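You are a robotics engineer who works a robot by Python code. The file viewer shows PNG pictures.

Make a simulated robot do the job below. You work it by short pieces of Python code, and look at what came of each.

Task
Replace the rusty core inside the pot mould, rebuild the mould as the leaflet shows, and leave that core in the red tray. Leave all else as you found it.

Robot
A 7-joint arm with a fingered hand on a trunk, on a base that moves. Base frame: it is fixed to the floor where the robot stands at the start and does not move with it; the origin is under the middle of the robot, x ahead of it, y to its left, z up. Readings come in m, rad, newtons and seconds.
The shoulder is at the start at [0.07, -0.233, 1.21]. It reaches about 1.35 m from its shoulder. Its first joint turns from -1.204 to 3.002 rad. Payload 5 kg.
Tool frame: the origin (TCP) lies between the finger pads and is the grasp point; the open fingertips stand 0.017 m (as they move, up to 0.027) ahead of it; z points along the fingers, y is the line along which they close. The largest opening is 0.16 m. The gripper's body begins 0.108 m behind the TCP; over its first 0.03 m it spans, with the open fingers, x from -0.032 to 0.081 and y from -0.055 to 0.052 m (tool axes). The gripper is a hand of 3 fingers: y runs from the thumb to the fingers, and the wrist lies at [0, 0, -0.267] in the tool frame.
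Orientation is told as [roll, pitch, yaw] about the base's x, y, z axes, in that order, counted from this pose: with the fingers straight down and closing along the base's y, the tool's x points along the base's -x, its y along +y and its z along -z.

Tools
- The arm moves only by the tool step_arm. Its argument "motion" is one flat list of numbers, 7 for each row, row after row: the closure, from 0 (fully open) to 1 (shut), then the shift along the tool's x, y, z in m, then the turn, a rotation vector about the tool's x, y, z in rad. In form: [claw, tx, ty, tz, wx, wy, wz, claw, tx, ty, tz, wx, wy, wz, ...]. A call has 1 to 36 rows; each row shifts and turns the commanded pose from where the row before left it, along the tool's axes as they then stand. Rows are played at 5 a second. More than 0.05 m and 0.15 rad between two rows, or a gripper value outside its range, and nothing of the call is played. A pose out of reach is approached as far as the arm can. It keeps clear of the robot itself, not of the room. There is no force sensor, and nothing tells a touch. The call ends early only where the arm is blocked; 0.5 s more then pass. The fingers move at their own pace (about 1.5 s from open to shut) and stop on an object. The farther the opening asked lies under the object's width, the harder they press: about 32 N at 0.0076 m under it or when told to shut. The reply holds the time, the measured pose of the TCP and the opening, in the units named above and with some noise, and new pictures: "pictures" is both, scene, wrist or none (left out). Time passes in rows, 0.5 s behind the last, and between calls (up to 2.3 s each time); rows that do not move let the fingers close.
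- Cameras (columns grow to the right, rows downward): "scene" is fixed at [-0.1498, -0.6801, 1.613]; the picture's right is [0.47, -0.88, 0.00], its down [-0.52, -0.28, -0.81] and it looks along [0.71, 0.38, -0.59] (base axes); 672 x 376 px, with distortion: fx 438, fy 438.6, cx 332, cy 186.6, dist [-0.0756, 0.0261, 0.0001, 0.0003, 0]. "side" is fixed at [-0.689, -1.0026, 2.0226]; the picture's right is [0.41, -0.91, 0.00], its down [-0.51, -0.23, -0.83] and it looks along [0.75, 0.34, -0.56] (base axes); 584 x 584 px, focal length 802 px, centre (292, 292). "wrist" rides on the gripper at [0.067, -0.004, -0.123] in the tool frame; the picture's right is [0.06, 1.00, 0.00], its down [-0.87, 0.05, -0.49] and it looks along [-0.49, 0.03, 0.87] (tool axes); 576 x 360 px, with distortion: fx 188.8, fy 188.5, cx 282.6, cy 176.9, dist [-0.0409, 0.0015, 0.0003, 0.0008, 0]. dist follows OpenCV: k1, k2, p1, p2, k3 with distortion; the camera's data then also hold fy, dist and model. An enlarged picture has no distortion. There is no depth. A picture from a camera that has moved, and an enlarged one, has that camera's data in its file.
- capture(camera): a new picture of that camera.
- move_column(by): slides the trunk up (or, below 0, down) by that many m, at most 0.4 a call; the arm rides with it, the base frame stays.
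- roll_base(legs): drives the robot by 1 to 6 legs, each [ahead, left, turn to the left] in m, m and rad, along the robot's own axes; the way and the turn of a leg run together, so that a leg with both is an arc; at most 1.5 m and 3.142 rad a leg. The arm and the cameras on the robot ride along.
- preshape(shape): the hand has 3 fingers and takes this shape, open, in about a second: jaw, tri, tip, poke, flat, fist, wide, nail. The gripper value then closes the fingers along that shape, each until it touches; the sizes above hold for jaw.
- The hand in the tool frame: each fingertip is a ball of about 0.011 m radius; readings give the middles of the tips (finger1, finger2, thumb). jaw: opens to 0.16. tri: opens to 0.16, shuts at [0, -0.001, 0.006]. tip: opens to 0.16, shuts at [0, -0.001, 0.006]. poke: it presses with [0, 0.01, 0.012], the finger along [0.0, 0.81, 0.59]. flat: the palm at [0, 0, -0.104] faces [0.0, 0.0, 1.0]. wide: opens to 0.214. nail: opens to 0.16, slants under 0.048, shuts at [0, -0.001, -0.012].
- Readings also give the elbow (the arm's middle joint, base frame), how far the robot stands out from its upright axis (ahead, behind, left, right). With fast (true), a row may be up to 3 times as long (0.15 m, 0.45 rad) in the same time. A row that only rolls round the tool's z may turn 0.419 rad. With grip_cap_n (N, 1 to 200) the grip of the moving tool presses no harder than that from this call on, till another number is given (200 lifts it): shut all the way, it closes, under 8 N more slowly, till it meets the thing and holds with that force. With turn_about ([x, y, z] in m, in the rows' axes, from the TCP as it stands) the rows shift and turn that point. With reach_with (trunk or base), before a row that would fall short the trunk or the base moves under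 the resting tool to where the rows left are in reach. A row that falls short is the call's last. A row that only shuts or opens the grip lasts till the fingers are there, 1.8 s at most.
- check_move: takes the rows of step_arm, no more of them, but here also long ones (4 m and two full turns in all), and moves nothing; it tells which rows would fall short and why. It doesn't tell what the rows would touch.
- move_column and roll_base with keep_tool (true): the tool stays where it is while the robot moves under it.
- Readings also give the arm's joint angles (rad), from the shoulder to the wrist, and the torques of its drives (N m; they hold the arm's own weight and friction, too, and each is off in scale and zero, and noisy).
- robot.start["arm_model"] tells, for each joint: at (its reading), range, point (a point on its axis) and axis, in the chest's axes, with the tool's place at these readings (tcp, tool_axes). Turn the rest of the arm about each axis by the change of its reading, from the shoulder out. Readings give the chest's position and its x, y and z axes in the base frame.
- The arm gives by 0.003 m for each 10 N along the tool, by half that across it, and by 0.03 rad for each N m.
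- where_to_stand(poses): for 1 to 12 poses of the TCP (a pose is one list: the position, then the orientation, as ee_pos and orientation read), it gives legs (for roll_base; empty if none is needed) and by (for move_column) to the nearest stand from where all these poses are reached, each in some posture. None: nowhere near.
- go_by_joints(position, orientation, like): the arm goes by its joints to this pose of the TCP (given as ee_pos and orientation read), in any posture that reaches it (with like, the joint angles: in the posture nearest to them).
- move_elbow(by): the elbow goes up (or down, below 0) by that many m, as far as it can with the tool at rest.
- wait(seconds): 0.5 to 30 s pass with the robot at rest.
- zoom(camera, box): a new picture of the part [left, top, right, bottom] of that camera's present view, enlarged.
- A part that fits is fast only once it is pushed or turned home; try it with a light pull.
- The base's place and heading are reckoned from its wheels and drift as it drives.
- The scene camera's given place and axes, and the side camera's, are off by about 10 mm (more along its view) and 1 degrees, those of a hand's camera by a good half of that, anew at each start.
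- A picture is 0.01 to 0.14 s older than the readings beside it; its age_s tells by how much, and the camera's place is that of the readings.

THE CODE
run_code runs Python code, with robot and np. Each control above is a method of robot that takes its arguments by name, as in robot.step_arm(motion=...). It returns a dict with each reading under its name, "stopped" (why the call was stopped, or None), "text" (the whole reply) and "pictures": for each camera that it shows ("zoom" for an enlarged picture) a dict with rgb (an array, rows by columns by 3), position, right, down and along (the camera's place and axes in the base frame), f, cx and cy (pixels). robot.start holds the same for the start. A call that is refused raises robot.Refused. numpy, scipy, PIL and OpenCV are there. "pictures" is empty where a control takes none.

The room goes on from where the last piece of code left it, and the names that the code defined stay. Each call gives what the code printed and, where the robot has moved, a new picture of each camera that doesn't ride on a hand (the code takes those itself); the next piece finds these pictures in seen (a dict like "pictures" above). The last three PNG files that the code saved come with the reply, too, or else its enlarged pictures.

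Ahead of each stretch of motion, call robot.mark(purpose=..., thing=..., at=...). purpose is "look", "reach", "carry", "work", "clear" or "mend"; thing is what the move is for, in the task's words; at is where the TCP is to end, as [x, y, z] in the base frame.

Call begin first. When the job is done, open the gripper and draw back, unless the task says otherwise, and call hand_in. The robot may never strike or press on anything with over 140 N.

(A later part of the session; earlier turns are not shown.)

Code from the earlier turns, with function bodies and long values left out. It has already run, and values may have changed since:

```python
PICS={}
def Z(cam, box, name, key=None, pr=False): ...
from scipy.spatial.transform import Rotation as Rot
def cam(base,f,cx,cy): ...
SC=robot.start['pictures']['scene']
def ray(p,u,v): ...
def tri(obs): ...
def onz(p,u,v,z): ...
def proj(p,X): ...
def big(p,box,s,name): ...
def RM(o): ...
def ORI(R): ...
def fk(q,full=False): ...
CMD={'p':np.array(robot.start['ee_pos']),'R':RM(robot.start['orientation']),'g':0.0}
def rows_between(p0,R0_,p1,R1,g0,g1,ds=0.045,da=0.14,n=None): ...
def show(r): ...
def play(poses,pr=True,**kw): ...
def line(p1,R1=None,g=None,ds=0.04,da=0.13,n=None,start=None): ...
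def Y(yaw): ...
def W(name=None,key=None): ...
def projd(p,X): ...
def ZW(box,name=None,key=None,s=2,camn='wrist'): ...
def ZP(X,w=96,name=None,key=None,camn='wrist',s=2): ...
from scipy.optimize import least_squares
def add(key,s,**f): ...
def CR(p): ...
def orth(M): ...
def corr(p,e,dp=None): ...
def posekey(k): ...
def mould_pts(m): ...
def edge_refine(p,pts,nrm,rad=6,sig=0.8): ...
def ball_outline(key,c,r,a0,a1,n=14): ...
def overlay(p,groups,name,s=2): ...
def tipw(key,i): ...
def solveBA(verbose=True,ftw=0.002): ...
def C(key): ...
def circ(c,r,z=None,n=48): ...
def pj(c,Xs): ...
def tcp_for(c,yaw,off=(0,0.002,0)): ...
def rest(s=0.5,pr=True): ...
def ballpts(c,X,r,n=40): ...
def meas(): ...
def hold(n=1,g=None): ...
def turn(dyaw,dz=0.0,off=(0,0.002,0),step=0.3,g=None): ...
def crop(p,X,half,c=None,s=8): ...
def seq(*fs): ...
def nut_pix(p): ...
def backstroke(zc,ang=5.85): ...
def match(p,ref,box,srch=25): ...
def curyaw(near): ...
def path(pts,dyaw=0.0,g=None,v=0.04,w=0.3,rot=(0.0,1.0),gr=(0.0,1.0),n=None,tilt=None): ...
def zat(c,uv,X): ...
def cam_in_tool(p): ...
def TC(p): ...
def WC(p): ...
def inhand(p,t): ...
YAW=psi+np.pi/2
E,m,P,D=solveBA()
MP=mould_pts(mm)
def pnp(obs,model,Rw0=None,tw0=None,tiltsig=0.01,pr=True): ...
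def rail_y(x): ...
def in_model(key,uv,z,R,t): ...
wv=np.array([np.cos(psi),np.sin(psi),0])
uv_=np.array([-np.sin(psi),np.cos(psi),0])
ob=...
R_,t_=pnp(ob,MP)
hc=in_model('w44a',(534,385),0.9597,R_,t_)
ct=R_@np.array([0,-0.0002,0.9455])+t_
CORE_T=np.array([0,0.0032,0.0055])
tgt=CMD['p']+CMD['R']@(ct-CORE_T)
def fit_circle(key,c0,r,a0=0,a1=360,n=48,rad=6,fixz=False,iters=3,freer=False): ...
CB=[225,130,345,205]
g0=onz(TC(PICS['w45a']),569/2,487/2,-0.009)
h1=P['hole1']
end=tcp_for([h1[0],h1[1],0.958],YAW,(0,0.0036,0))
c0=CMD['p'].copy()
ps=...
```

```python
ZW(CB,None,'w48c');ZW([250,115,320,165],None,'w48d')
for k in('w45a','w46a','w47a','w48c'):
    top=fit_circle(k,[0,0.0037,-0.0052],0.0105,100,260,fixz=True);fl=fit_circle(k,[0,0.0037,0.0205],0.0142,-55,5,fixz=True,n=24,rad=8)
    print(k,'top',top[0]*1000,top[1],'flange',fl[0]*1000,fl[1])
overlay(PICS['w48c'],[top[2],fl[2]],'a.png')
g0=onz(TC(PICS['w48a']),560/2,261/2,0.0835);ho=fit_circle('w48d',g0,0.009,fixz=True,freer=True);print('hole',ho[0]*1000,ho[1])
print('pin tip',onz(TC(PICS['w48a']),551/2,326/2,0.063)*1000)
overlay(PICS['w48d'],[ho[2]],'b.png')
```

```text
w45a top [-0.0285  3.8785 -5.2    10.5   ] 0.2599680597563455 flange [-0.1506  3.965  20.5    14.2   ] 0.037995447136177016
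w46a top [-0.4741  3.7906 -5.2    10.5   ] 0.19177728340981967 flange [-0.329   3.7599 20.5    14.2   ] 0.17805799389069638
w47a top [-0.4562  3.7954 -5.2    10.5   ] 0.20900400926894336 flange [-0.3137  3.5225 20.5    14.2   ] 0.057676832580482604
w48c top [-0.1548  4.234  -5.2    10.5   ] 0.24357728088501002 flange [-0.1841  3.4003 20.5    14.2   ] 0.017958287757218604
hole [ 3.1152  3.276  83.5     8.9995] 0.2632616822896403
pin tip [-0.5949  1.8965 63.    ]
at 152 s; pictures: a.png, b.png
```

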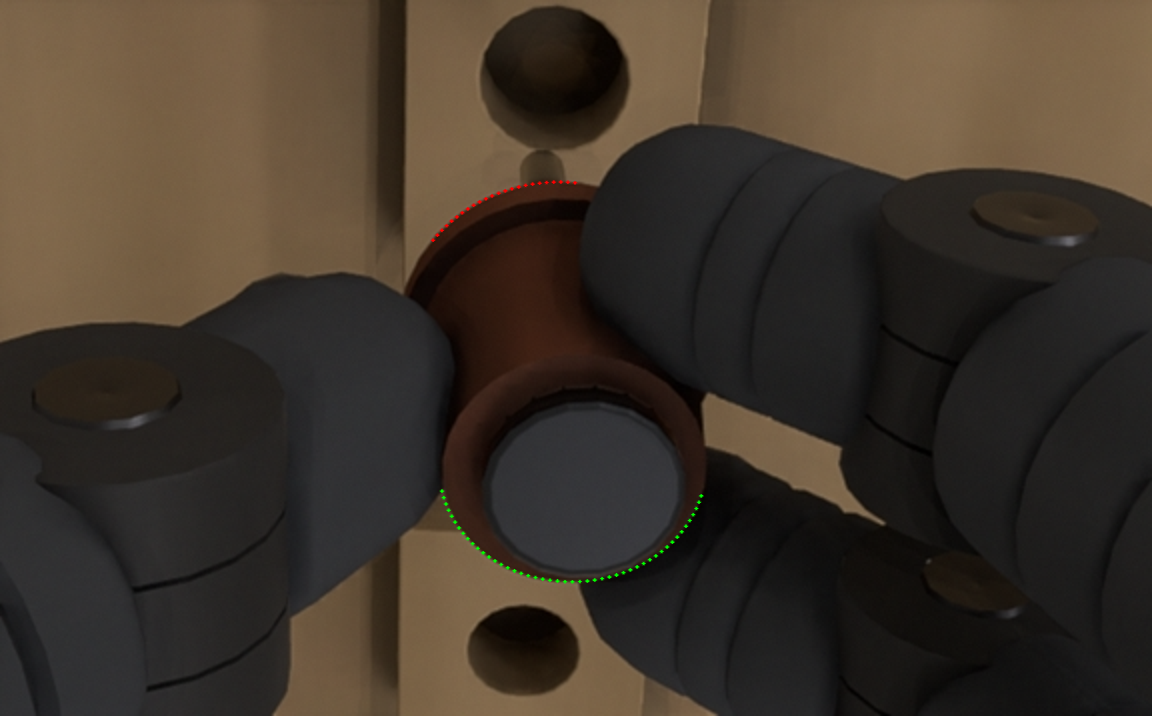

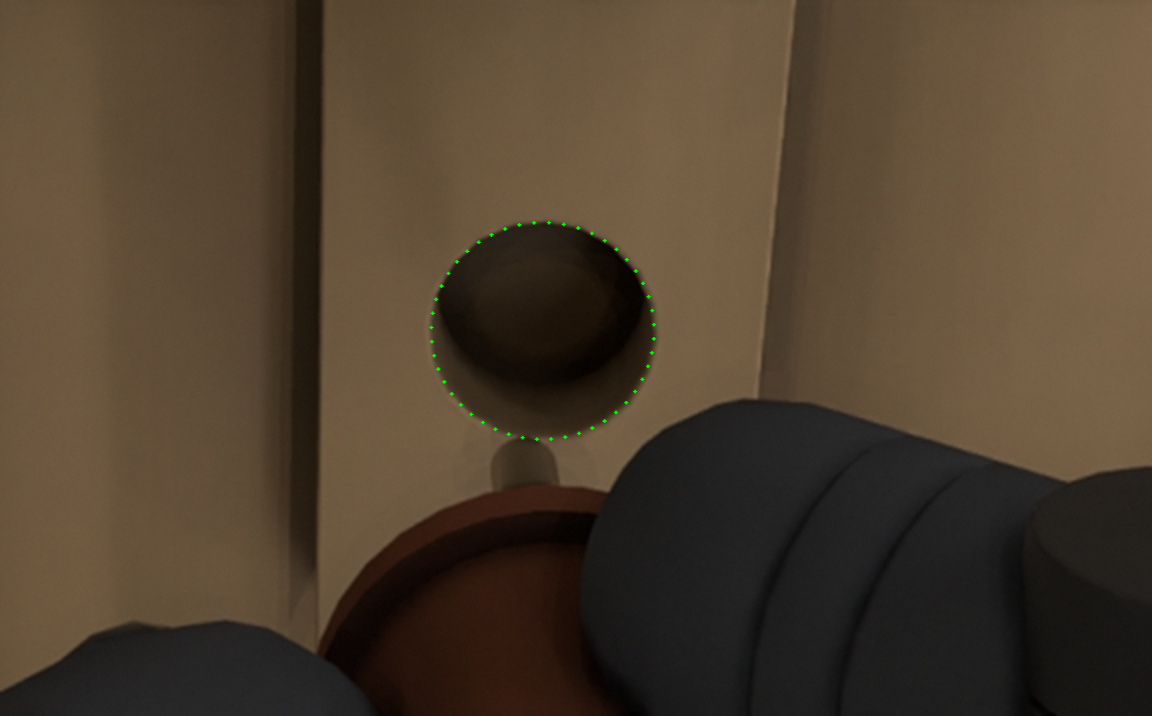

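```python
def about(pt_tool,rv_tool,shift_world=(0,0,0)):
    """command pose after turning about a tool point and shifting that point in the world"""
    R=CMD['R']@Rot.from_rotvec(rv_tool).as_matrix();c=CMD['p']+CMD['R']@np.array(pt_tool)+np.array(shift_world)
    return c-R@np.array(pt_tool),R
d=CMD['R']@np.array([0.0032,0.0003,0]);
p1,R1=about([-0.0002,0.003,0.033],[-0.038,0,0],d+[0,0,-0.020])
r=play(seq(lambda:line(p1,R1,n=2),lambda:line(p1-[0,0,0.027],n=5),lambda:hold(1)))
ZW([225,100,345,205],'a.png','w49a');ZW(CB,None,'w49c')
ZW([285,175,345,225],'b.png','sc49',camn='scene')
```

```text
t 153.6 pos [ 0.6462 -0.1943  0.9112] ori [0.035, 0.002, 1.461] gap 0.0119 stopped None
  err mm [1.3 1.2 0.3] rot err [-0.0023 -0.0028 -0.0048]
  tips [[0.0148, 0.0157, 0.0061], [-0.015, 0.017, 0.0059], [-0.0001, -0.0162, 0.0041]] 
  q [2.149, 0.639, -2.206, 2.114, -1.121, 0.288, -0.077] tau [44.99, -8.97, 16.05, -3.5, -0.27, -0.22, -0.09] base [-0.0022, -0.0044, -0.003] chest [0.0047, -0.0045, 1.2066]
at 154 s; pictures: scene, side, a.png, b.png
```

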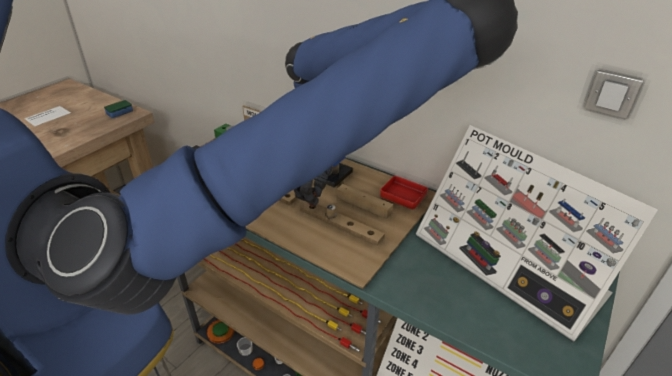

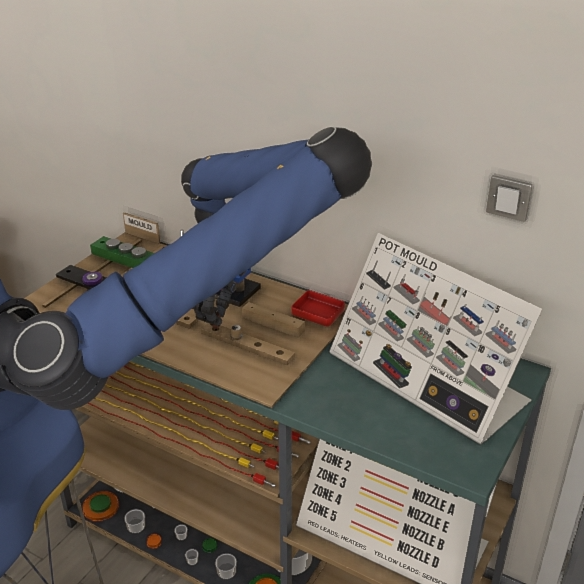

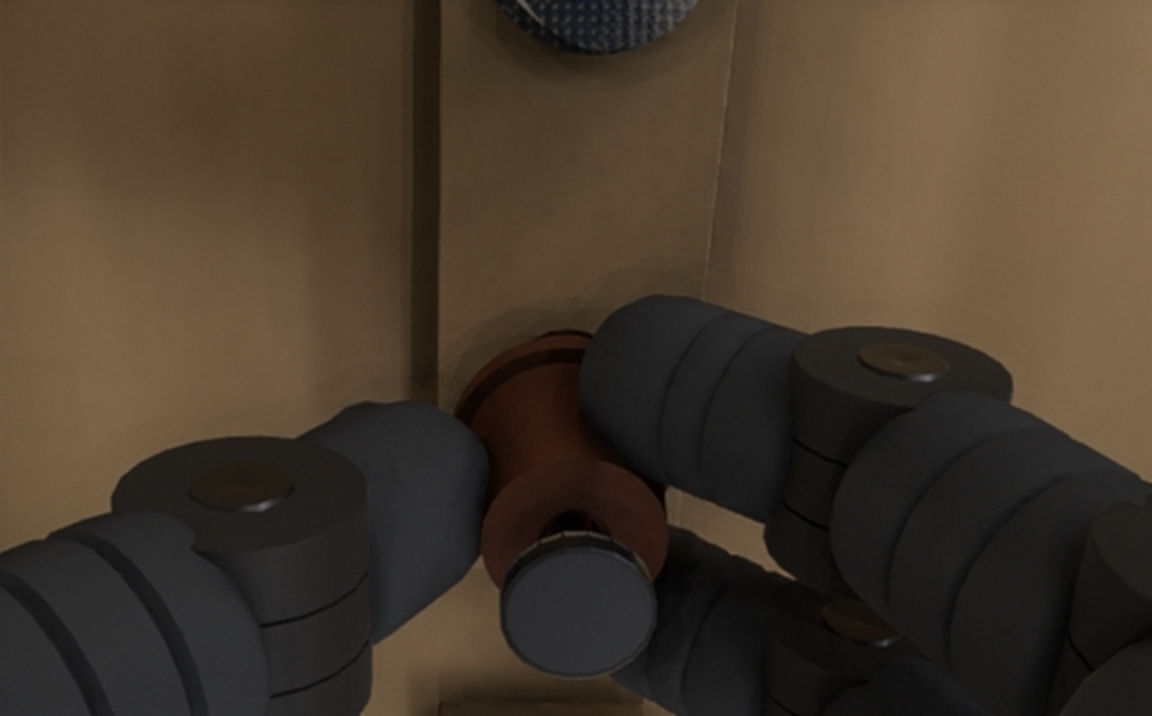

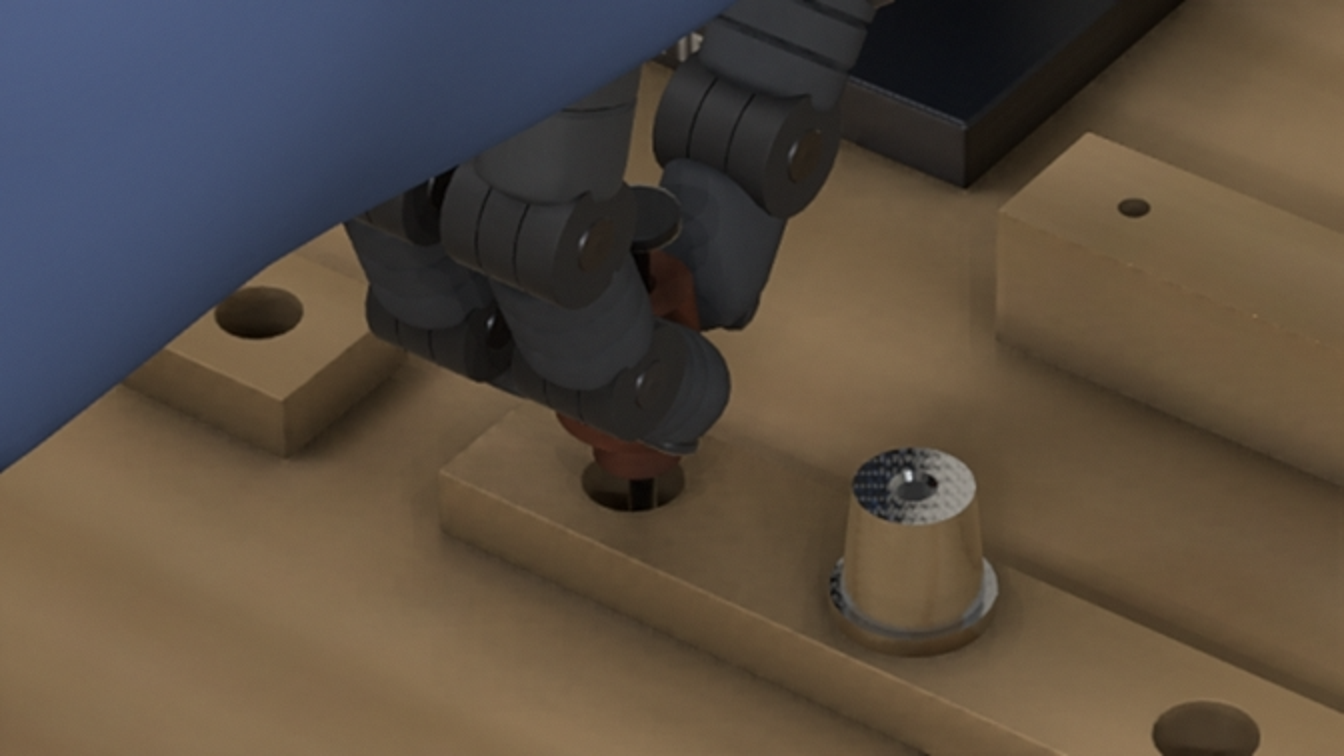

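```python
k='w49a';c=TC(PICS[k]);Rc=PICS[k]['cmd']['R']
def on_world_plane(key,uv,dz,R=None):
    """point (world-aligned offset from the TCP) where a pixel's ray meets the level dz below the TCP"""
    R=RM(PICS[key]['state']['orientation']) if R is None else R
    o,d=ray(TC(PICS[key]),uv[0]/2,uv[1]/2);o=R@o;d=R@d;return o+d*(-dz-o[2])/d[2]
Rm=RM(PICS[k]['state']['orientation']);dz=0.0365
Lp=on_world_plane(k,(438,380),dz);Rp=on_world_plane(k,(706,290),dz);Ed=on_world_plane(k,(567,330),dz)
sh=Rm@np.array([-0.0002,0.003,0.031])
print('strip width',(Lp-Rp)@wv,'centre w',((Lp+Rp)/2-sh)@wv*1000,'hole u',((Ed-sh)@uv_+0.009)*1000)
print(fit_circle('w49c',[0,0.0037,-0.0052],0.0105,-60,-10,fixz=True)[0]*1000,fit_circle('w49c',[0,0.0037,0.0205],0.0142,-55,5,fixz=True,n=24,rad=8)[0]*1000)
print('scene right in (w,u):',SC['right']@wv,SC['right']@uv_)
big(PICS['w49c'],(0,0,576,358),2,'a.png')
```

```text
strip width 0.03577404401716558 centre w -1.262437903796617 hole u 0.049426780082195004
[-0.5311  4.5511 -5.2    10.5   ] [ 0.5854  4.1965 20.5    14.2   ]
scene right in (w,u): 0.562999302567789 -0.8264589193106837
at 154 s; pictures: a.png
```

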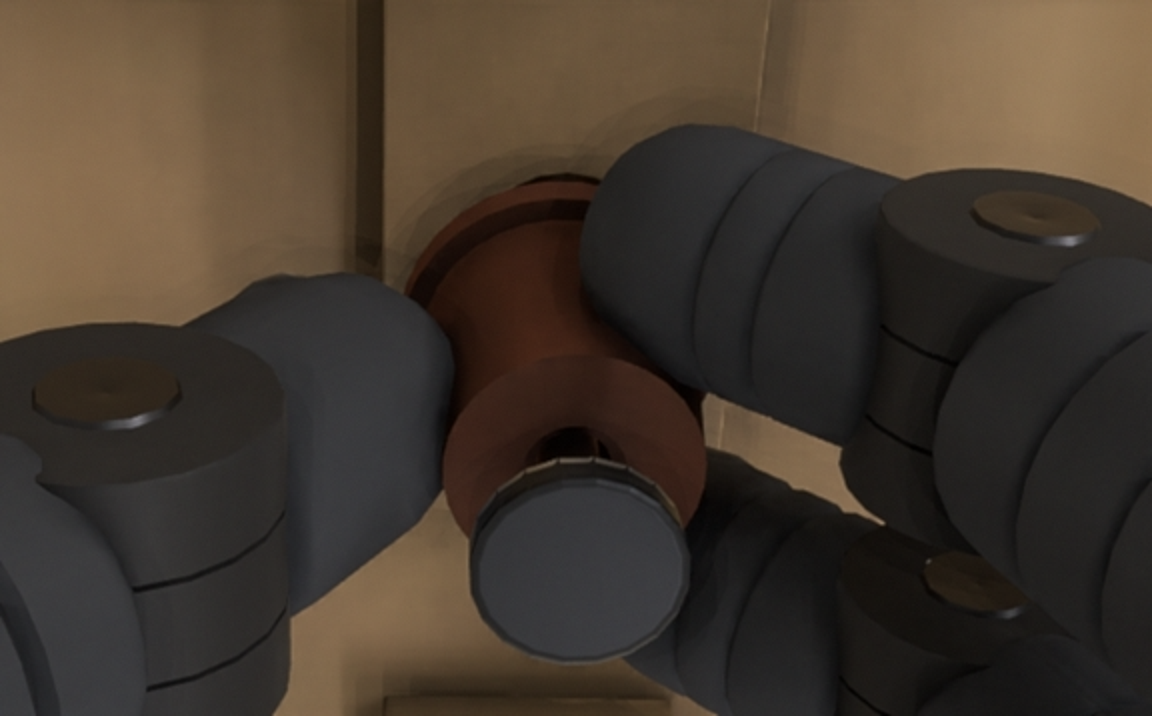

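```python
p1=CMD['p']-wv*0.0012+uv_*0.0004
r=play(seq(lambda:line(p1-[0,0,0.002],n=1),lambda:line(p1-[0,0,0.0162],n=4),lambda:hold(1)))
ZW([225,130,345,230],'a.png','w50a')
ZW([285,175,345,225],'b.png','sc50',camn='scene')
```

```text
t 155.2 pos [ 0.6433 -0.1938  0.895 ] ori [0.035, 0.002, 1.461] gap 0.0119 stopped None
  err mm [-0.5  1.2  0.3] rot err [-0.0023 -0.0028 -0.0048]
  tips [[0.0148, 0.0157, 0.0061], [-0.015, 0.017, 0.0059], [-0.0001, -0.0162, 0.0041]] 
  q [2.124, 0.639, -2.21, 2.117, -1.112, 0.26, -0.073] tau [46.63, -9.47, 16.15, -2.85, -0.15, -0.27, -0.21] base [-0.0022, -0.0044, -0.003] chest [0.0046, -0.0046, 1.2066]
at 155 s; pictures: scene, side, a.png, b.png
```

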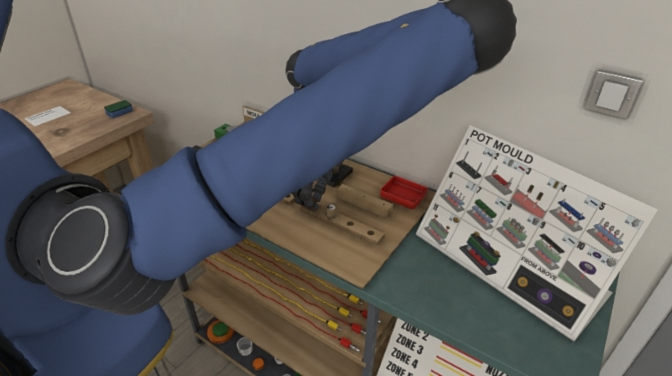

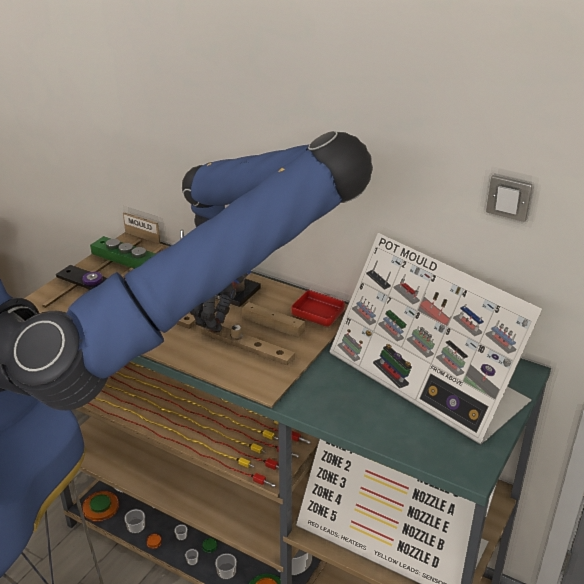

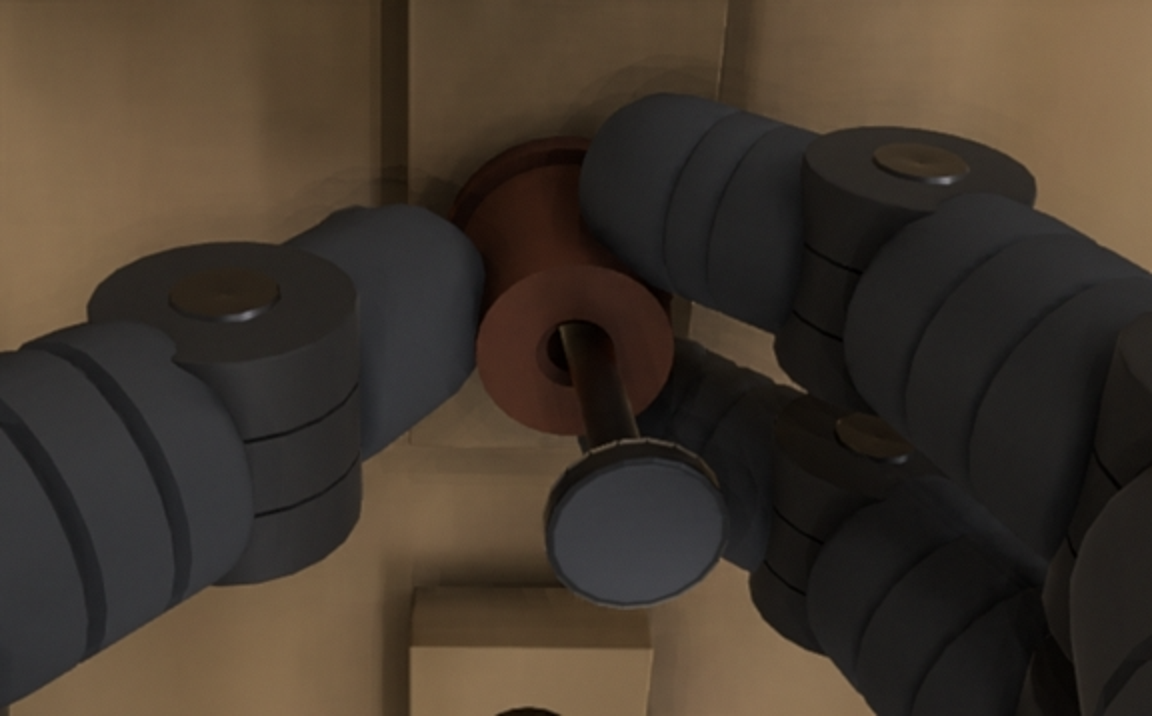

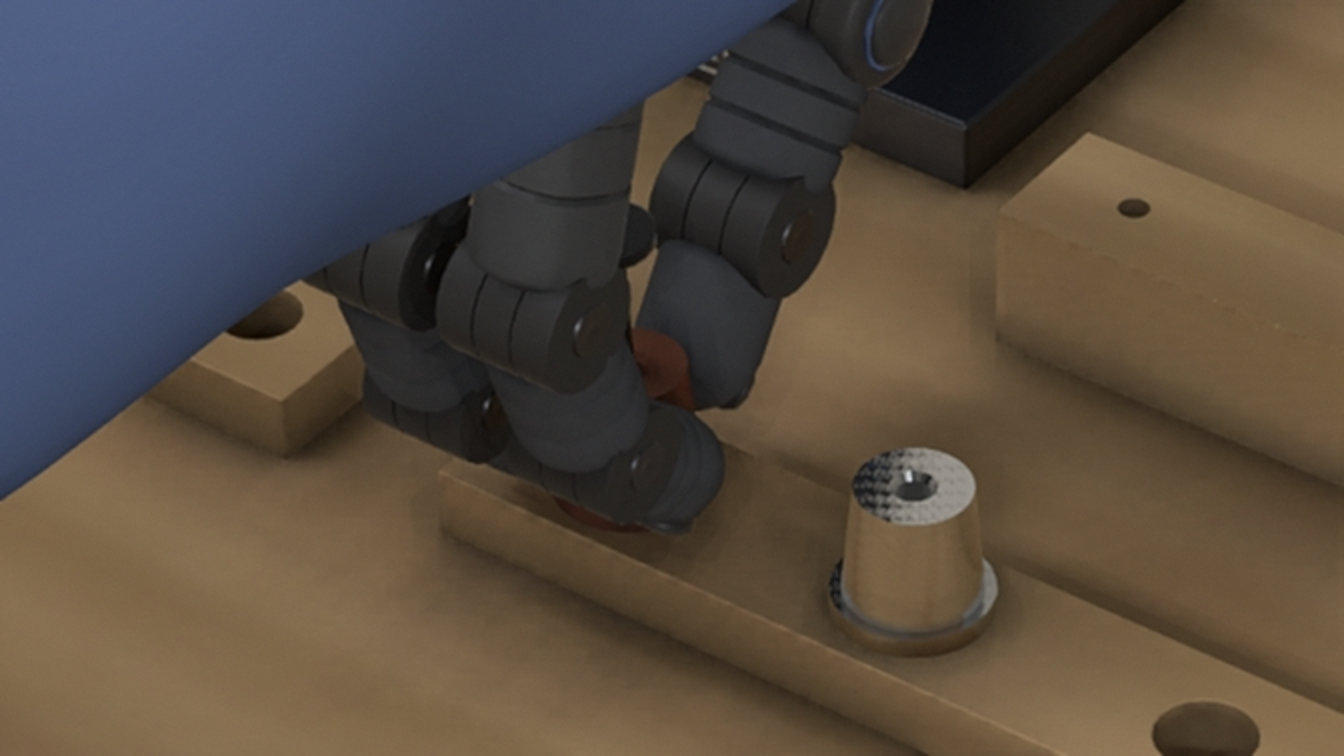

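```python
robot.mark(purpose='clear',thing='rusty core in the rack',at=[float(x) for x in CMD['p']])
r=play(hold(1,0.71))
ZW([225,130,345,230],'a.png','w51a');ZW([240,40,340,120],'b.png','w51b')
RUSTPUT=dict(CMD)
```

```text
t 156.7 pos [ 0.6435 -0.1937  0.8954] ori [0.035, 0.002, 1.461] gap 0.0466 stopped None
  err mm [-0.3  1.3  0.7] rot err [-0.0023 -0.0028 -0.0048]
  tips [[0.0147, 0.0333, 0.0057], [-0.0152, 0.0337, 0.0067], [0.0005, -0.0351, 0.004]] 
  q [2.124, 0.639, -2.21, 2.115, -1.112, 0.262, -0.073] tau [45.25, -10.08, 15.8, -2.56, -0.34, -0.11, -0.14] base [-0.0022, -0.0044, -0.003] chest [0.0045, -0.0046, 1.2066]
at 157 s; pictures: scene, side, a.png, b.png
```

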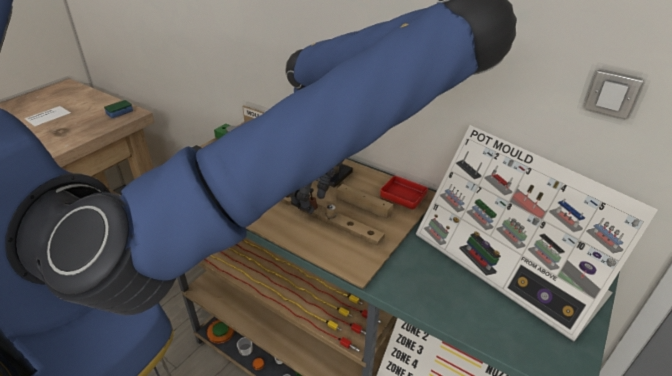

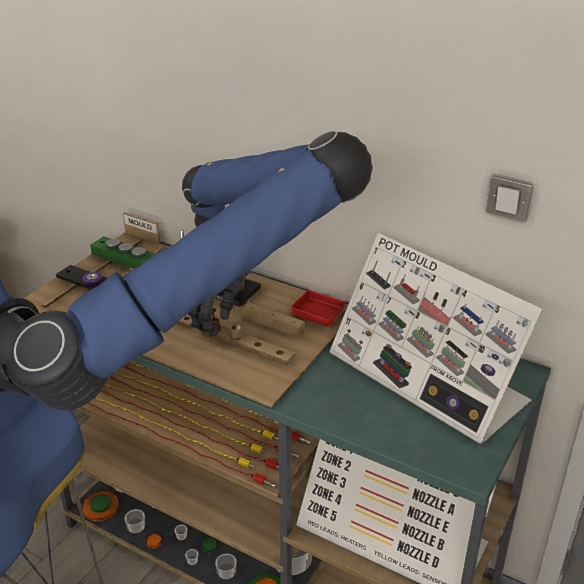

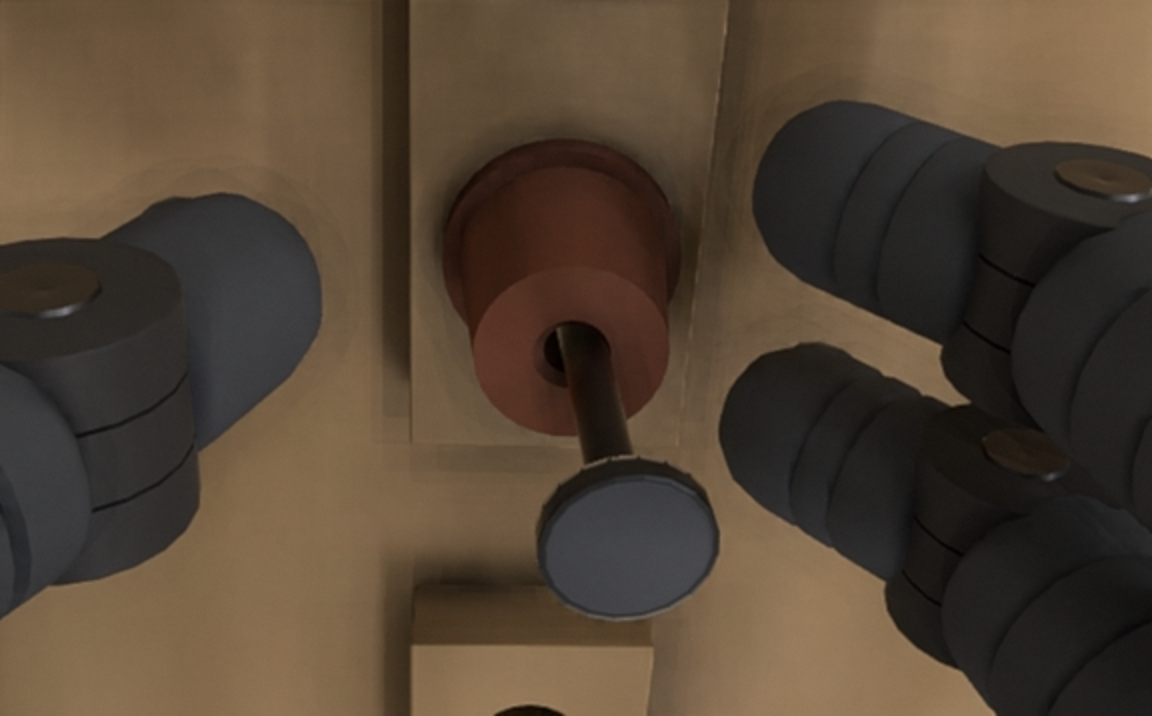

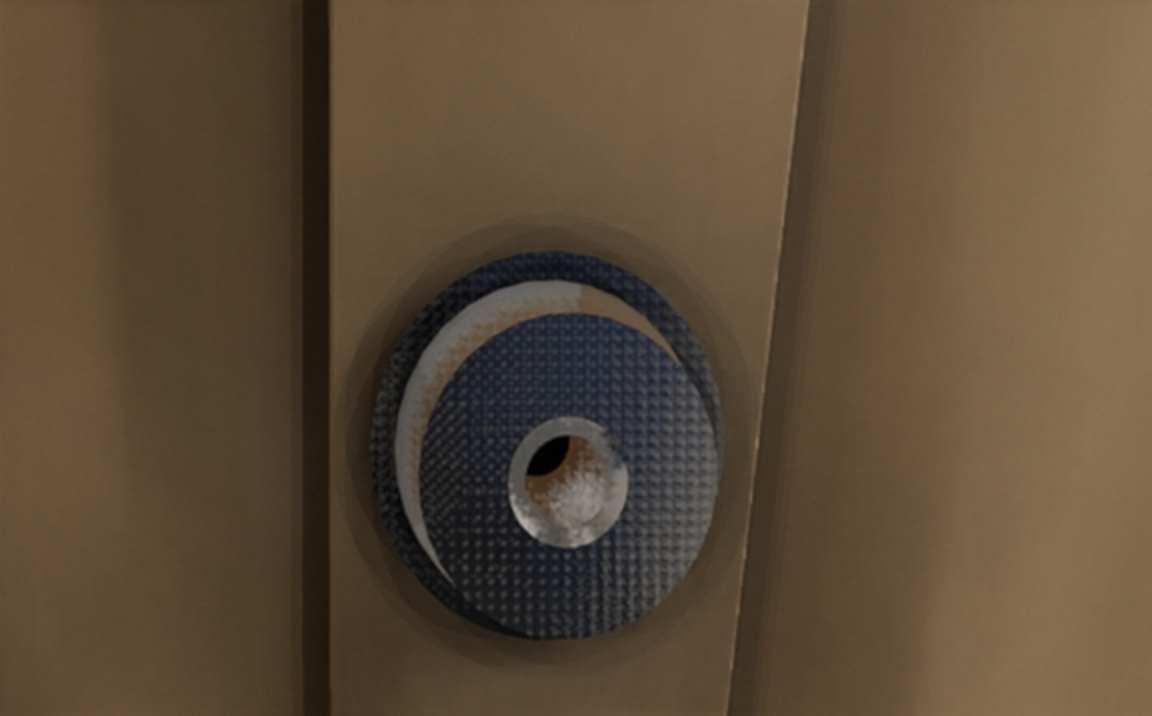

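```python
a=onz(TC(PICS['w51a']),572/2,351/2,-0.0052);b=onz(TC(PICS['w51b']),568/2,483/2,-0.0052);print(a*1000,b*1000)
want=np.array([0,0.0040,-0.0052]);d=CMD['R']@(b-want);d[2]=0.0003;print(d)
c0=CMD['p'].copy();end=c0+d
robot.mark(purpose='reach',thing='spare core',at=[float(x) for x in end])
r=play(seq(lambda:path([c0+d*0.5+[0,0,0.014],end],g=0.75,n=4),lambda:hold(1)))
ZW(CB,'a.png','w52a')
f=fit_circle('w52a',[0,0.004,-0.0052],0.0042,fixz=True,rad=12);print(f[0]*1000,f[1])
```

```text
[-0.0085  4.0736 -5.2   ] [59.2257  3.4161 -5.2   ]
[-0.0056 -0.059   0.0003]
t 158.1 pos [ 0.6369 -0.2537  0.8965] ori [0.037, -0.001, 1.462] gap 0.0396 stopped None
  err mm [-1.2  0.2  1.5] rot err [ 0.0009 -0.0011 -0.0038]
  tips [[0.0157, 0.0305, 0.0067], [-0.0149, 0.0304, 0.0074], [0.0005, -0.0317, 0.0047]] 
  q [2.133, 0.756, -2.222, 2.131, -1.162, 0.243, -0.175] tau [44.5, -13.42, 15.36, -2.8, -0.41, -0.32, 0.0] base [-0.0022, -0.0044, -0.003] chest [0.0048, -0.006, 1.2085]
[-0.3017  3.7415 -5.2     4.2   ] 0.37467966845840206
at 158 s; pictures: scene, side, a.png
```

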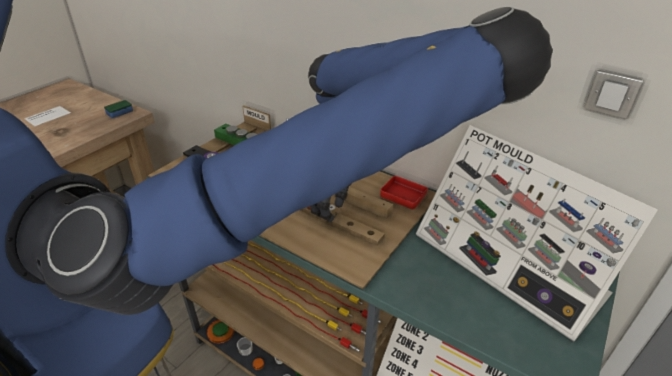

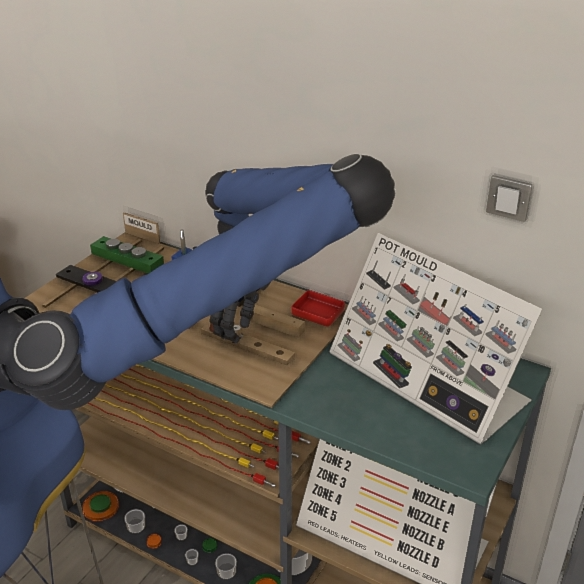

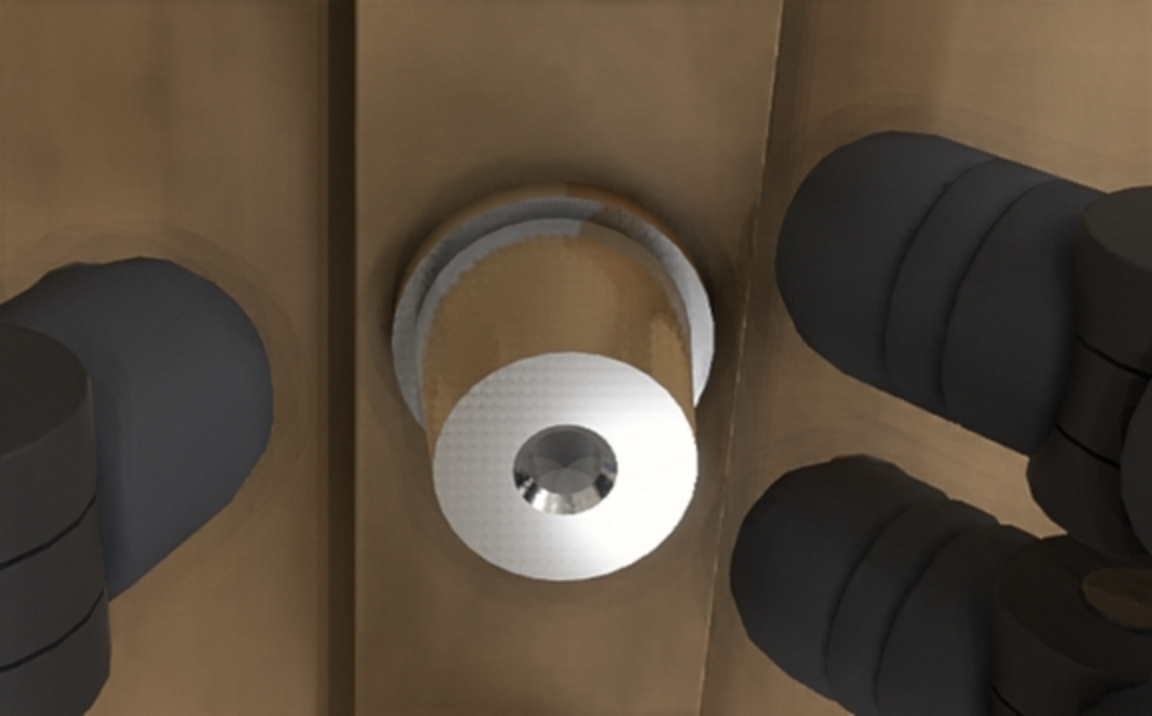

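```python
r=play(hold(1,1.0),grip_cap_n=15,pr=False)
ZW(CB,None,'w53a')
c0=CMD['p'].copy();end=np.array([m[0],m[1],1.003-0.033])-CMD['R']@np.array([-0.0002,0.003,0.033])
robot.mark(purpose='carry',thing='spare core into the pot mould',at=[float(end[0]),float(end[1]),0.951])
ps=seq(lambda:line(c0+[0,0,0.006],n=1),lambda:line(c0+[0,0,0.022],n=2),lambda:path([c0+[0,0,0.09],[0.72,-0.15,1.045],end+[0,0,0.05],end],v=0.045))
print(np.array([q[0] for q in ps]))
r=play(ps+[ps[-1]]*2)
ZW(CB,'a.png','w54c');ZW([250,115,320,165],'b.png','w54d')
ZW([282,110,338,168],'c.png','sc54',camn='scene')
```

```text
[[ 0.6381 -0.2539  0.901 ]
 [ 0.6381 -0.2539  0.909 ]
 [ 0.6381 -0.2539  0.917 ]
 [ 0.6388 -0.2531  0.9334]
 [ 0.6427 -0.2481  0.9582]
 [ 0.6535 -0.2345  0.986 ]
 [ 0.672  -0.211   1.0092]
 [ 0.6959 -0.182   1.0259]
 [ 0.7242 -0.1536  1.0388]
 [ 0.7555 -0.1284  1.0468]
 [ 0.7873 -0.1076  1.049 ]
 [ 0.8136 -0.091   1.0398]
 [ 0.8258 -0.0833  1.0191]
 [ 0.8276 -0.0822  1.0029]]
t 163.0 pos [ 0.8276 -0.0835  1.0024] ori [0.037, -0.001, 1.462] gap 0.0112 stopped None
  err mm [ 0.  -1.3 -0.5] rot err [ 0.0009 -0.0011 -0.0038]
  tips [[0.0149, 0.0135, 0.0058], [-0.0144, 0.0172, 0.0072], [-0.0003, -0.0152, 0.0046]] 
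  q [2.114, 0.34, -2.131, 1.583, -1.213, 0.536, -0.276] tau [56.34, -3.1, 15.85, -6.9, -0.18, -0.2, -0.04] base [-0.0022, -0.0044, -0.003] chest [0.0065, -0.003, 1.2094]
at 163 s; pictures: scene, side, a.png, b.png, c.png
```

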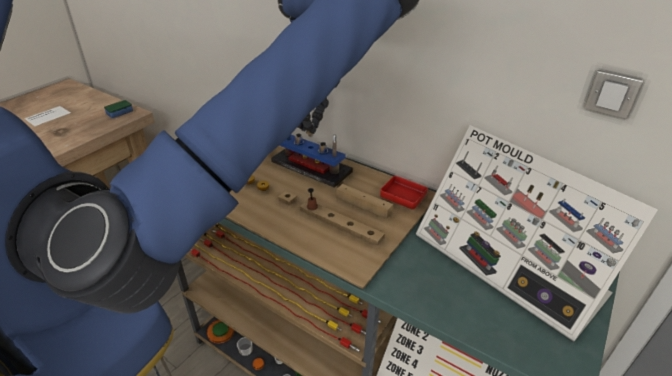

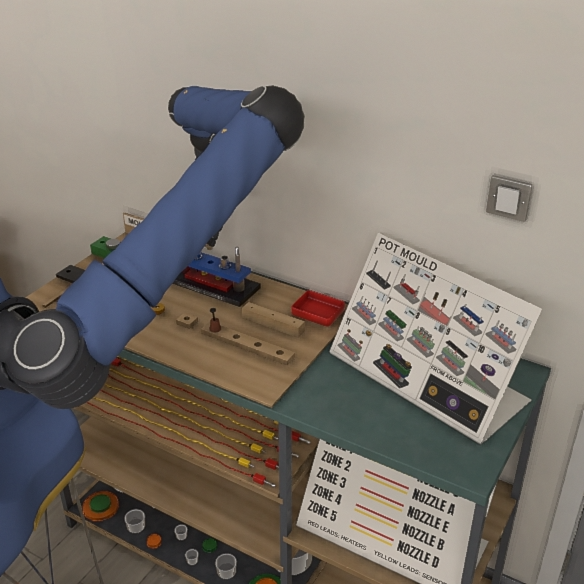

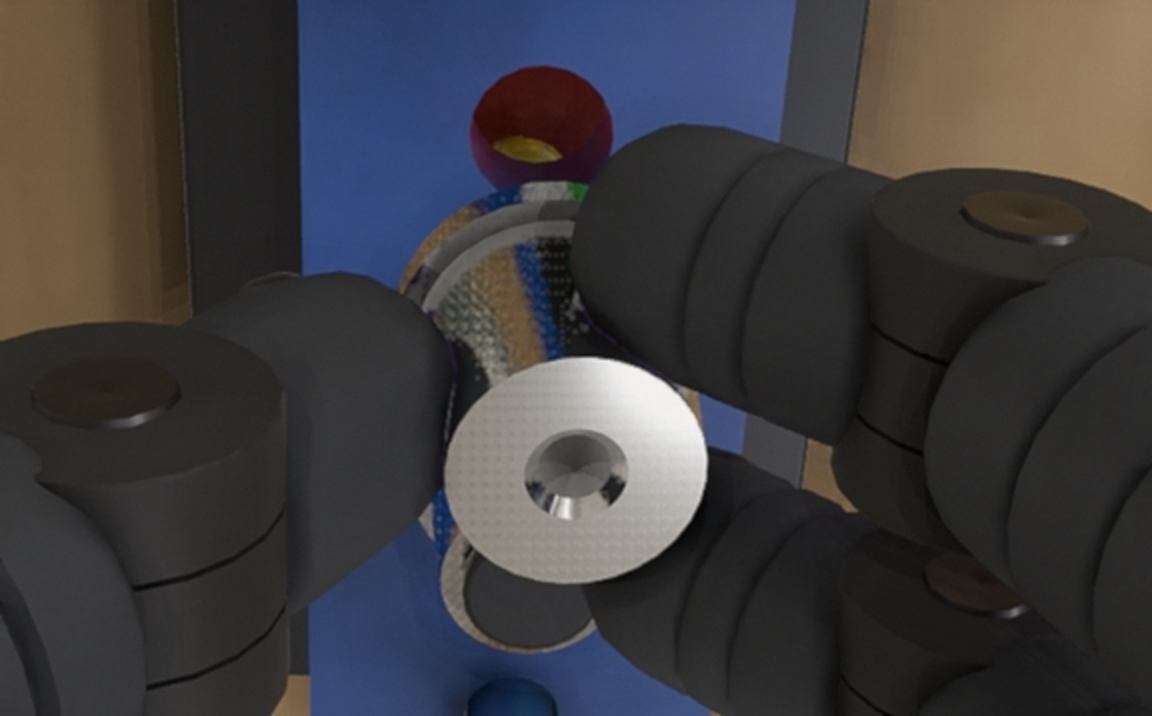

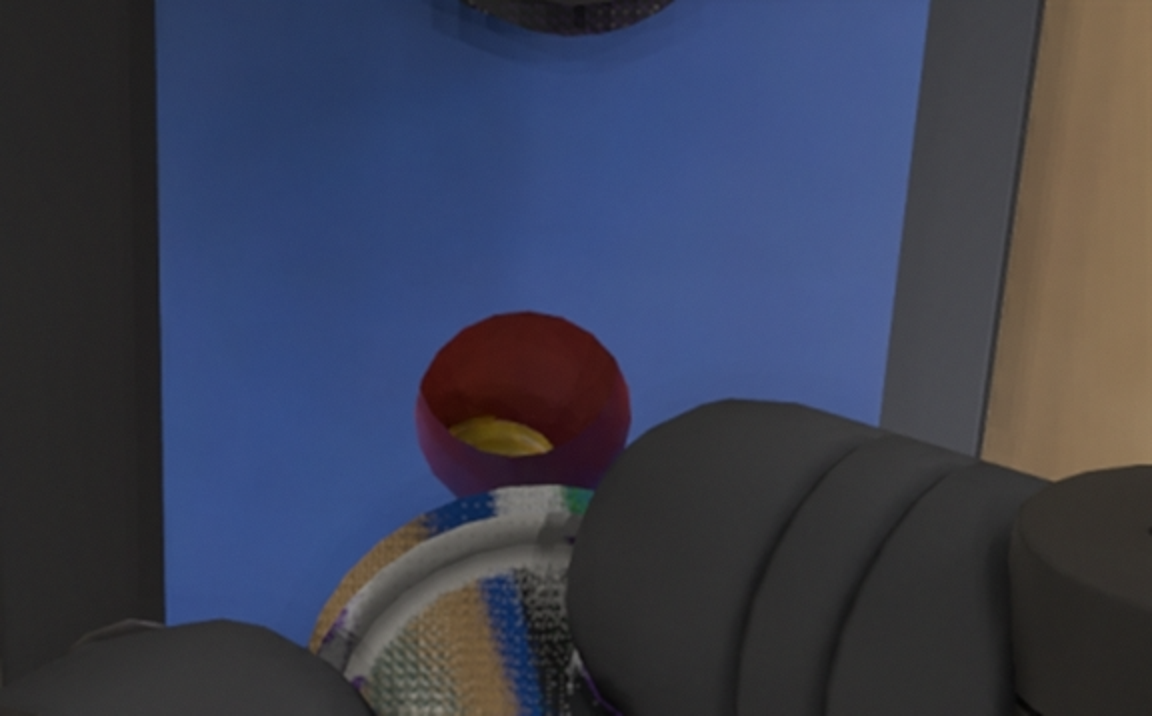

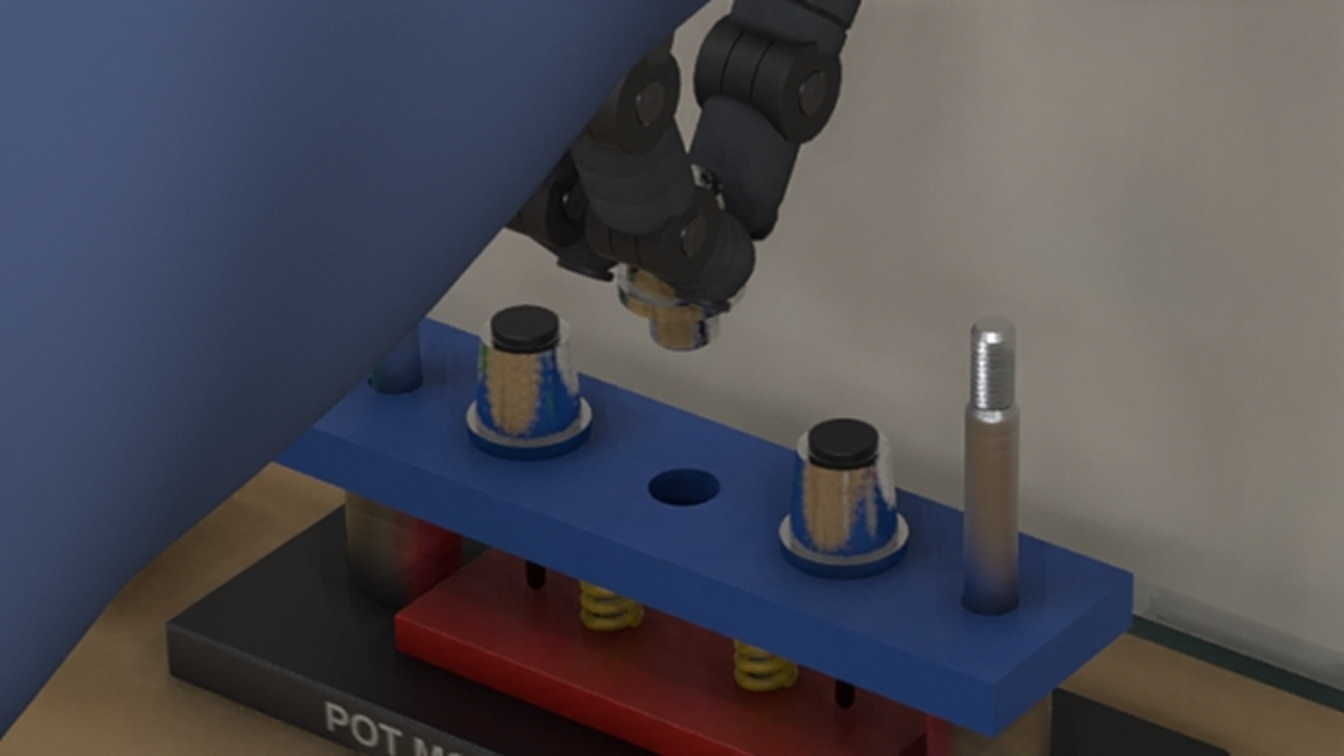

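```python
for k in('w52a','w53a','w54c'):
    top=fit_circle(k,[0,0.004,-0.0052],0.0105,rad=9,fixz=False);fl=fit_circle(k,[0,0.003,top[0][2]+0.0257],0.0142,-55,5,fixz=True,n=24,rad=5)
    print(k,'top',top[0]*1000,top[1],'flange',fl[0]*1000,fl[1])
overlay(PICS['w54c'],[top[2],fl[2]],'a.png')
ZW([225,10,355,90],'b.png','w54e');ZW([230,190,326,262],'c.png','w54f')
g0=onz(TC(PICS['w54d']),523/2,413/2,0.0725);ho=fit_circle('w54d',g0,0.0083,-120,90,fixz=True,freer=True);print('hole',ho[0]*1000,ho[1])
```

```text
w52a top [-1.0296  3.7346 -3.7683 10.5   ] 0.4441613077766097 flange [-1.8984  3.0319 21.9317 14.2   ] 0.4777236501915973
w53a top [-1.4406  3.7787 -3.9703 10.5   ] 0.5850395554885173 flange [-1.1004  2.5441 21.7297 14.2   ] 0.29964141771323577
w54c top [-1.0189  4.4313 -4.136  10.5   ] 0.7707899698851034 flange [-0.6077  2.814  21.564  14.2   ] 0.26948110932072866
hole [-0.1679  1.8831 72.5     8.3638] 0.24206607057932372
at 163 s; pictures: a.png, b.png, c.png
```

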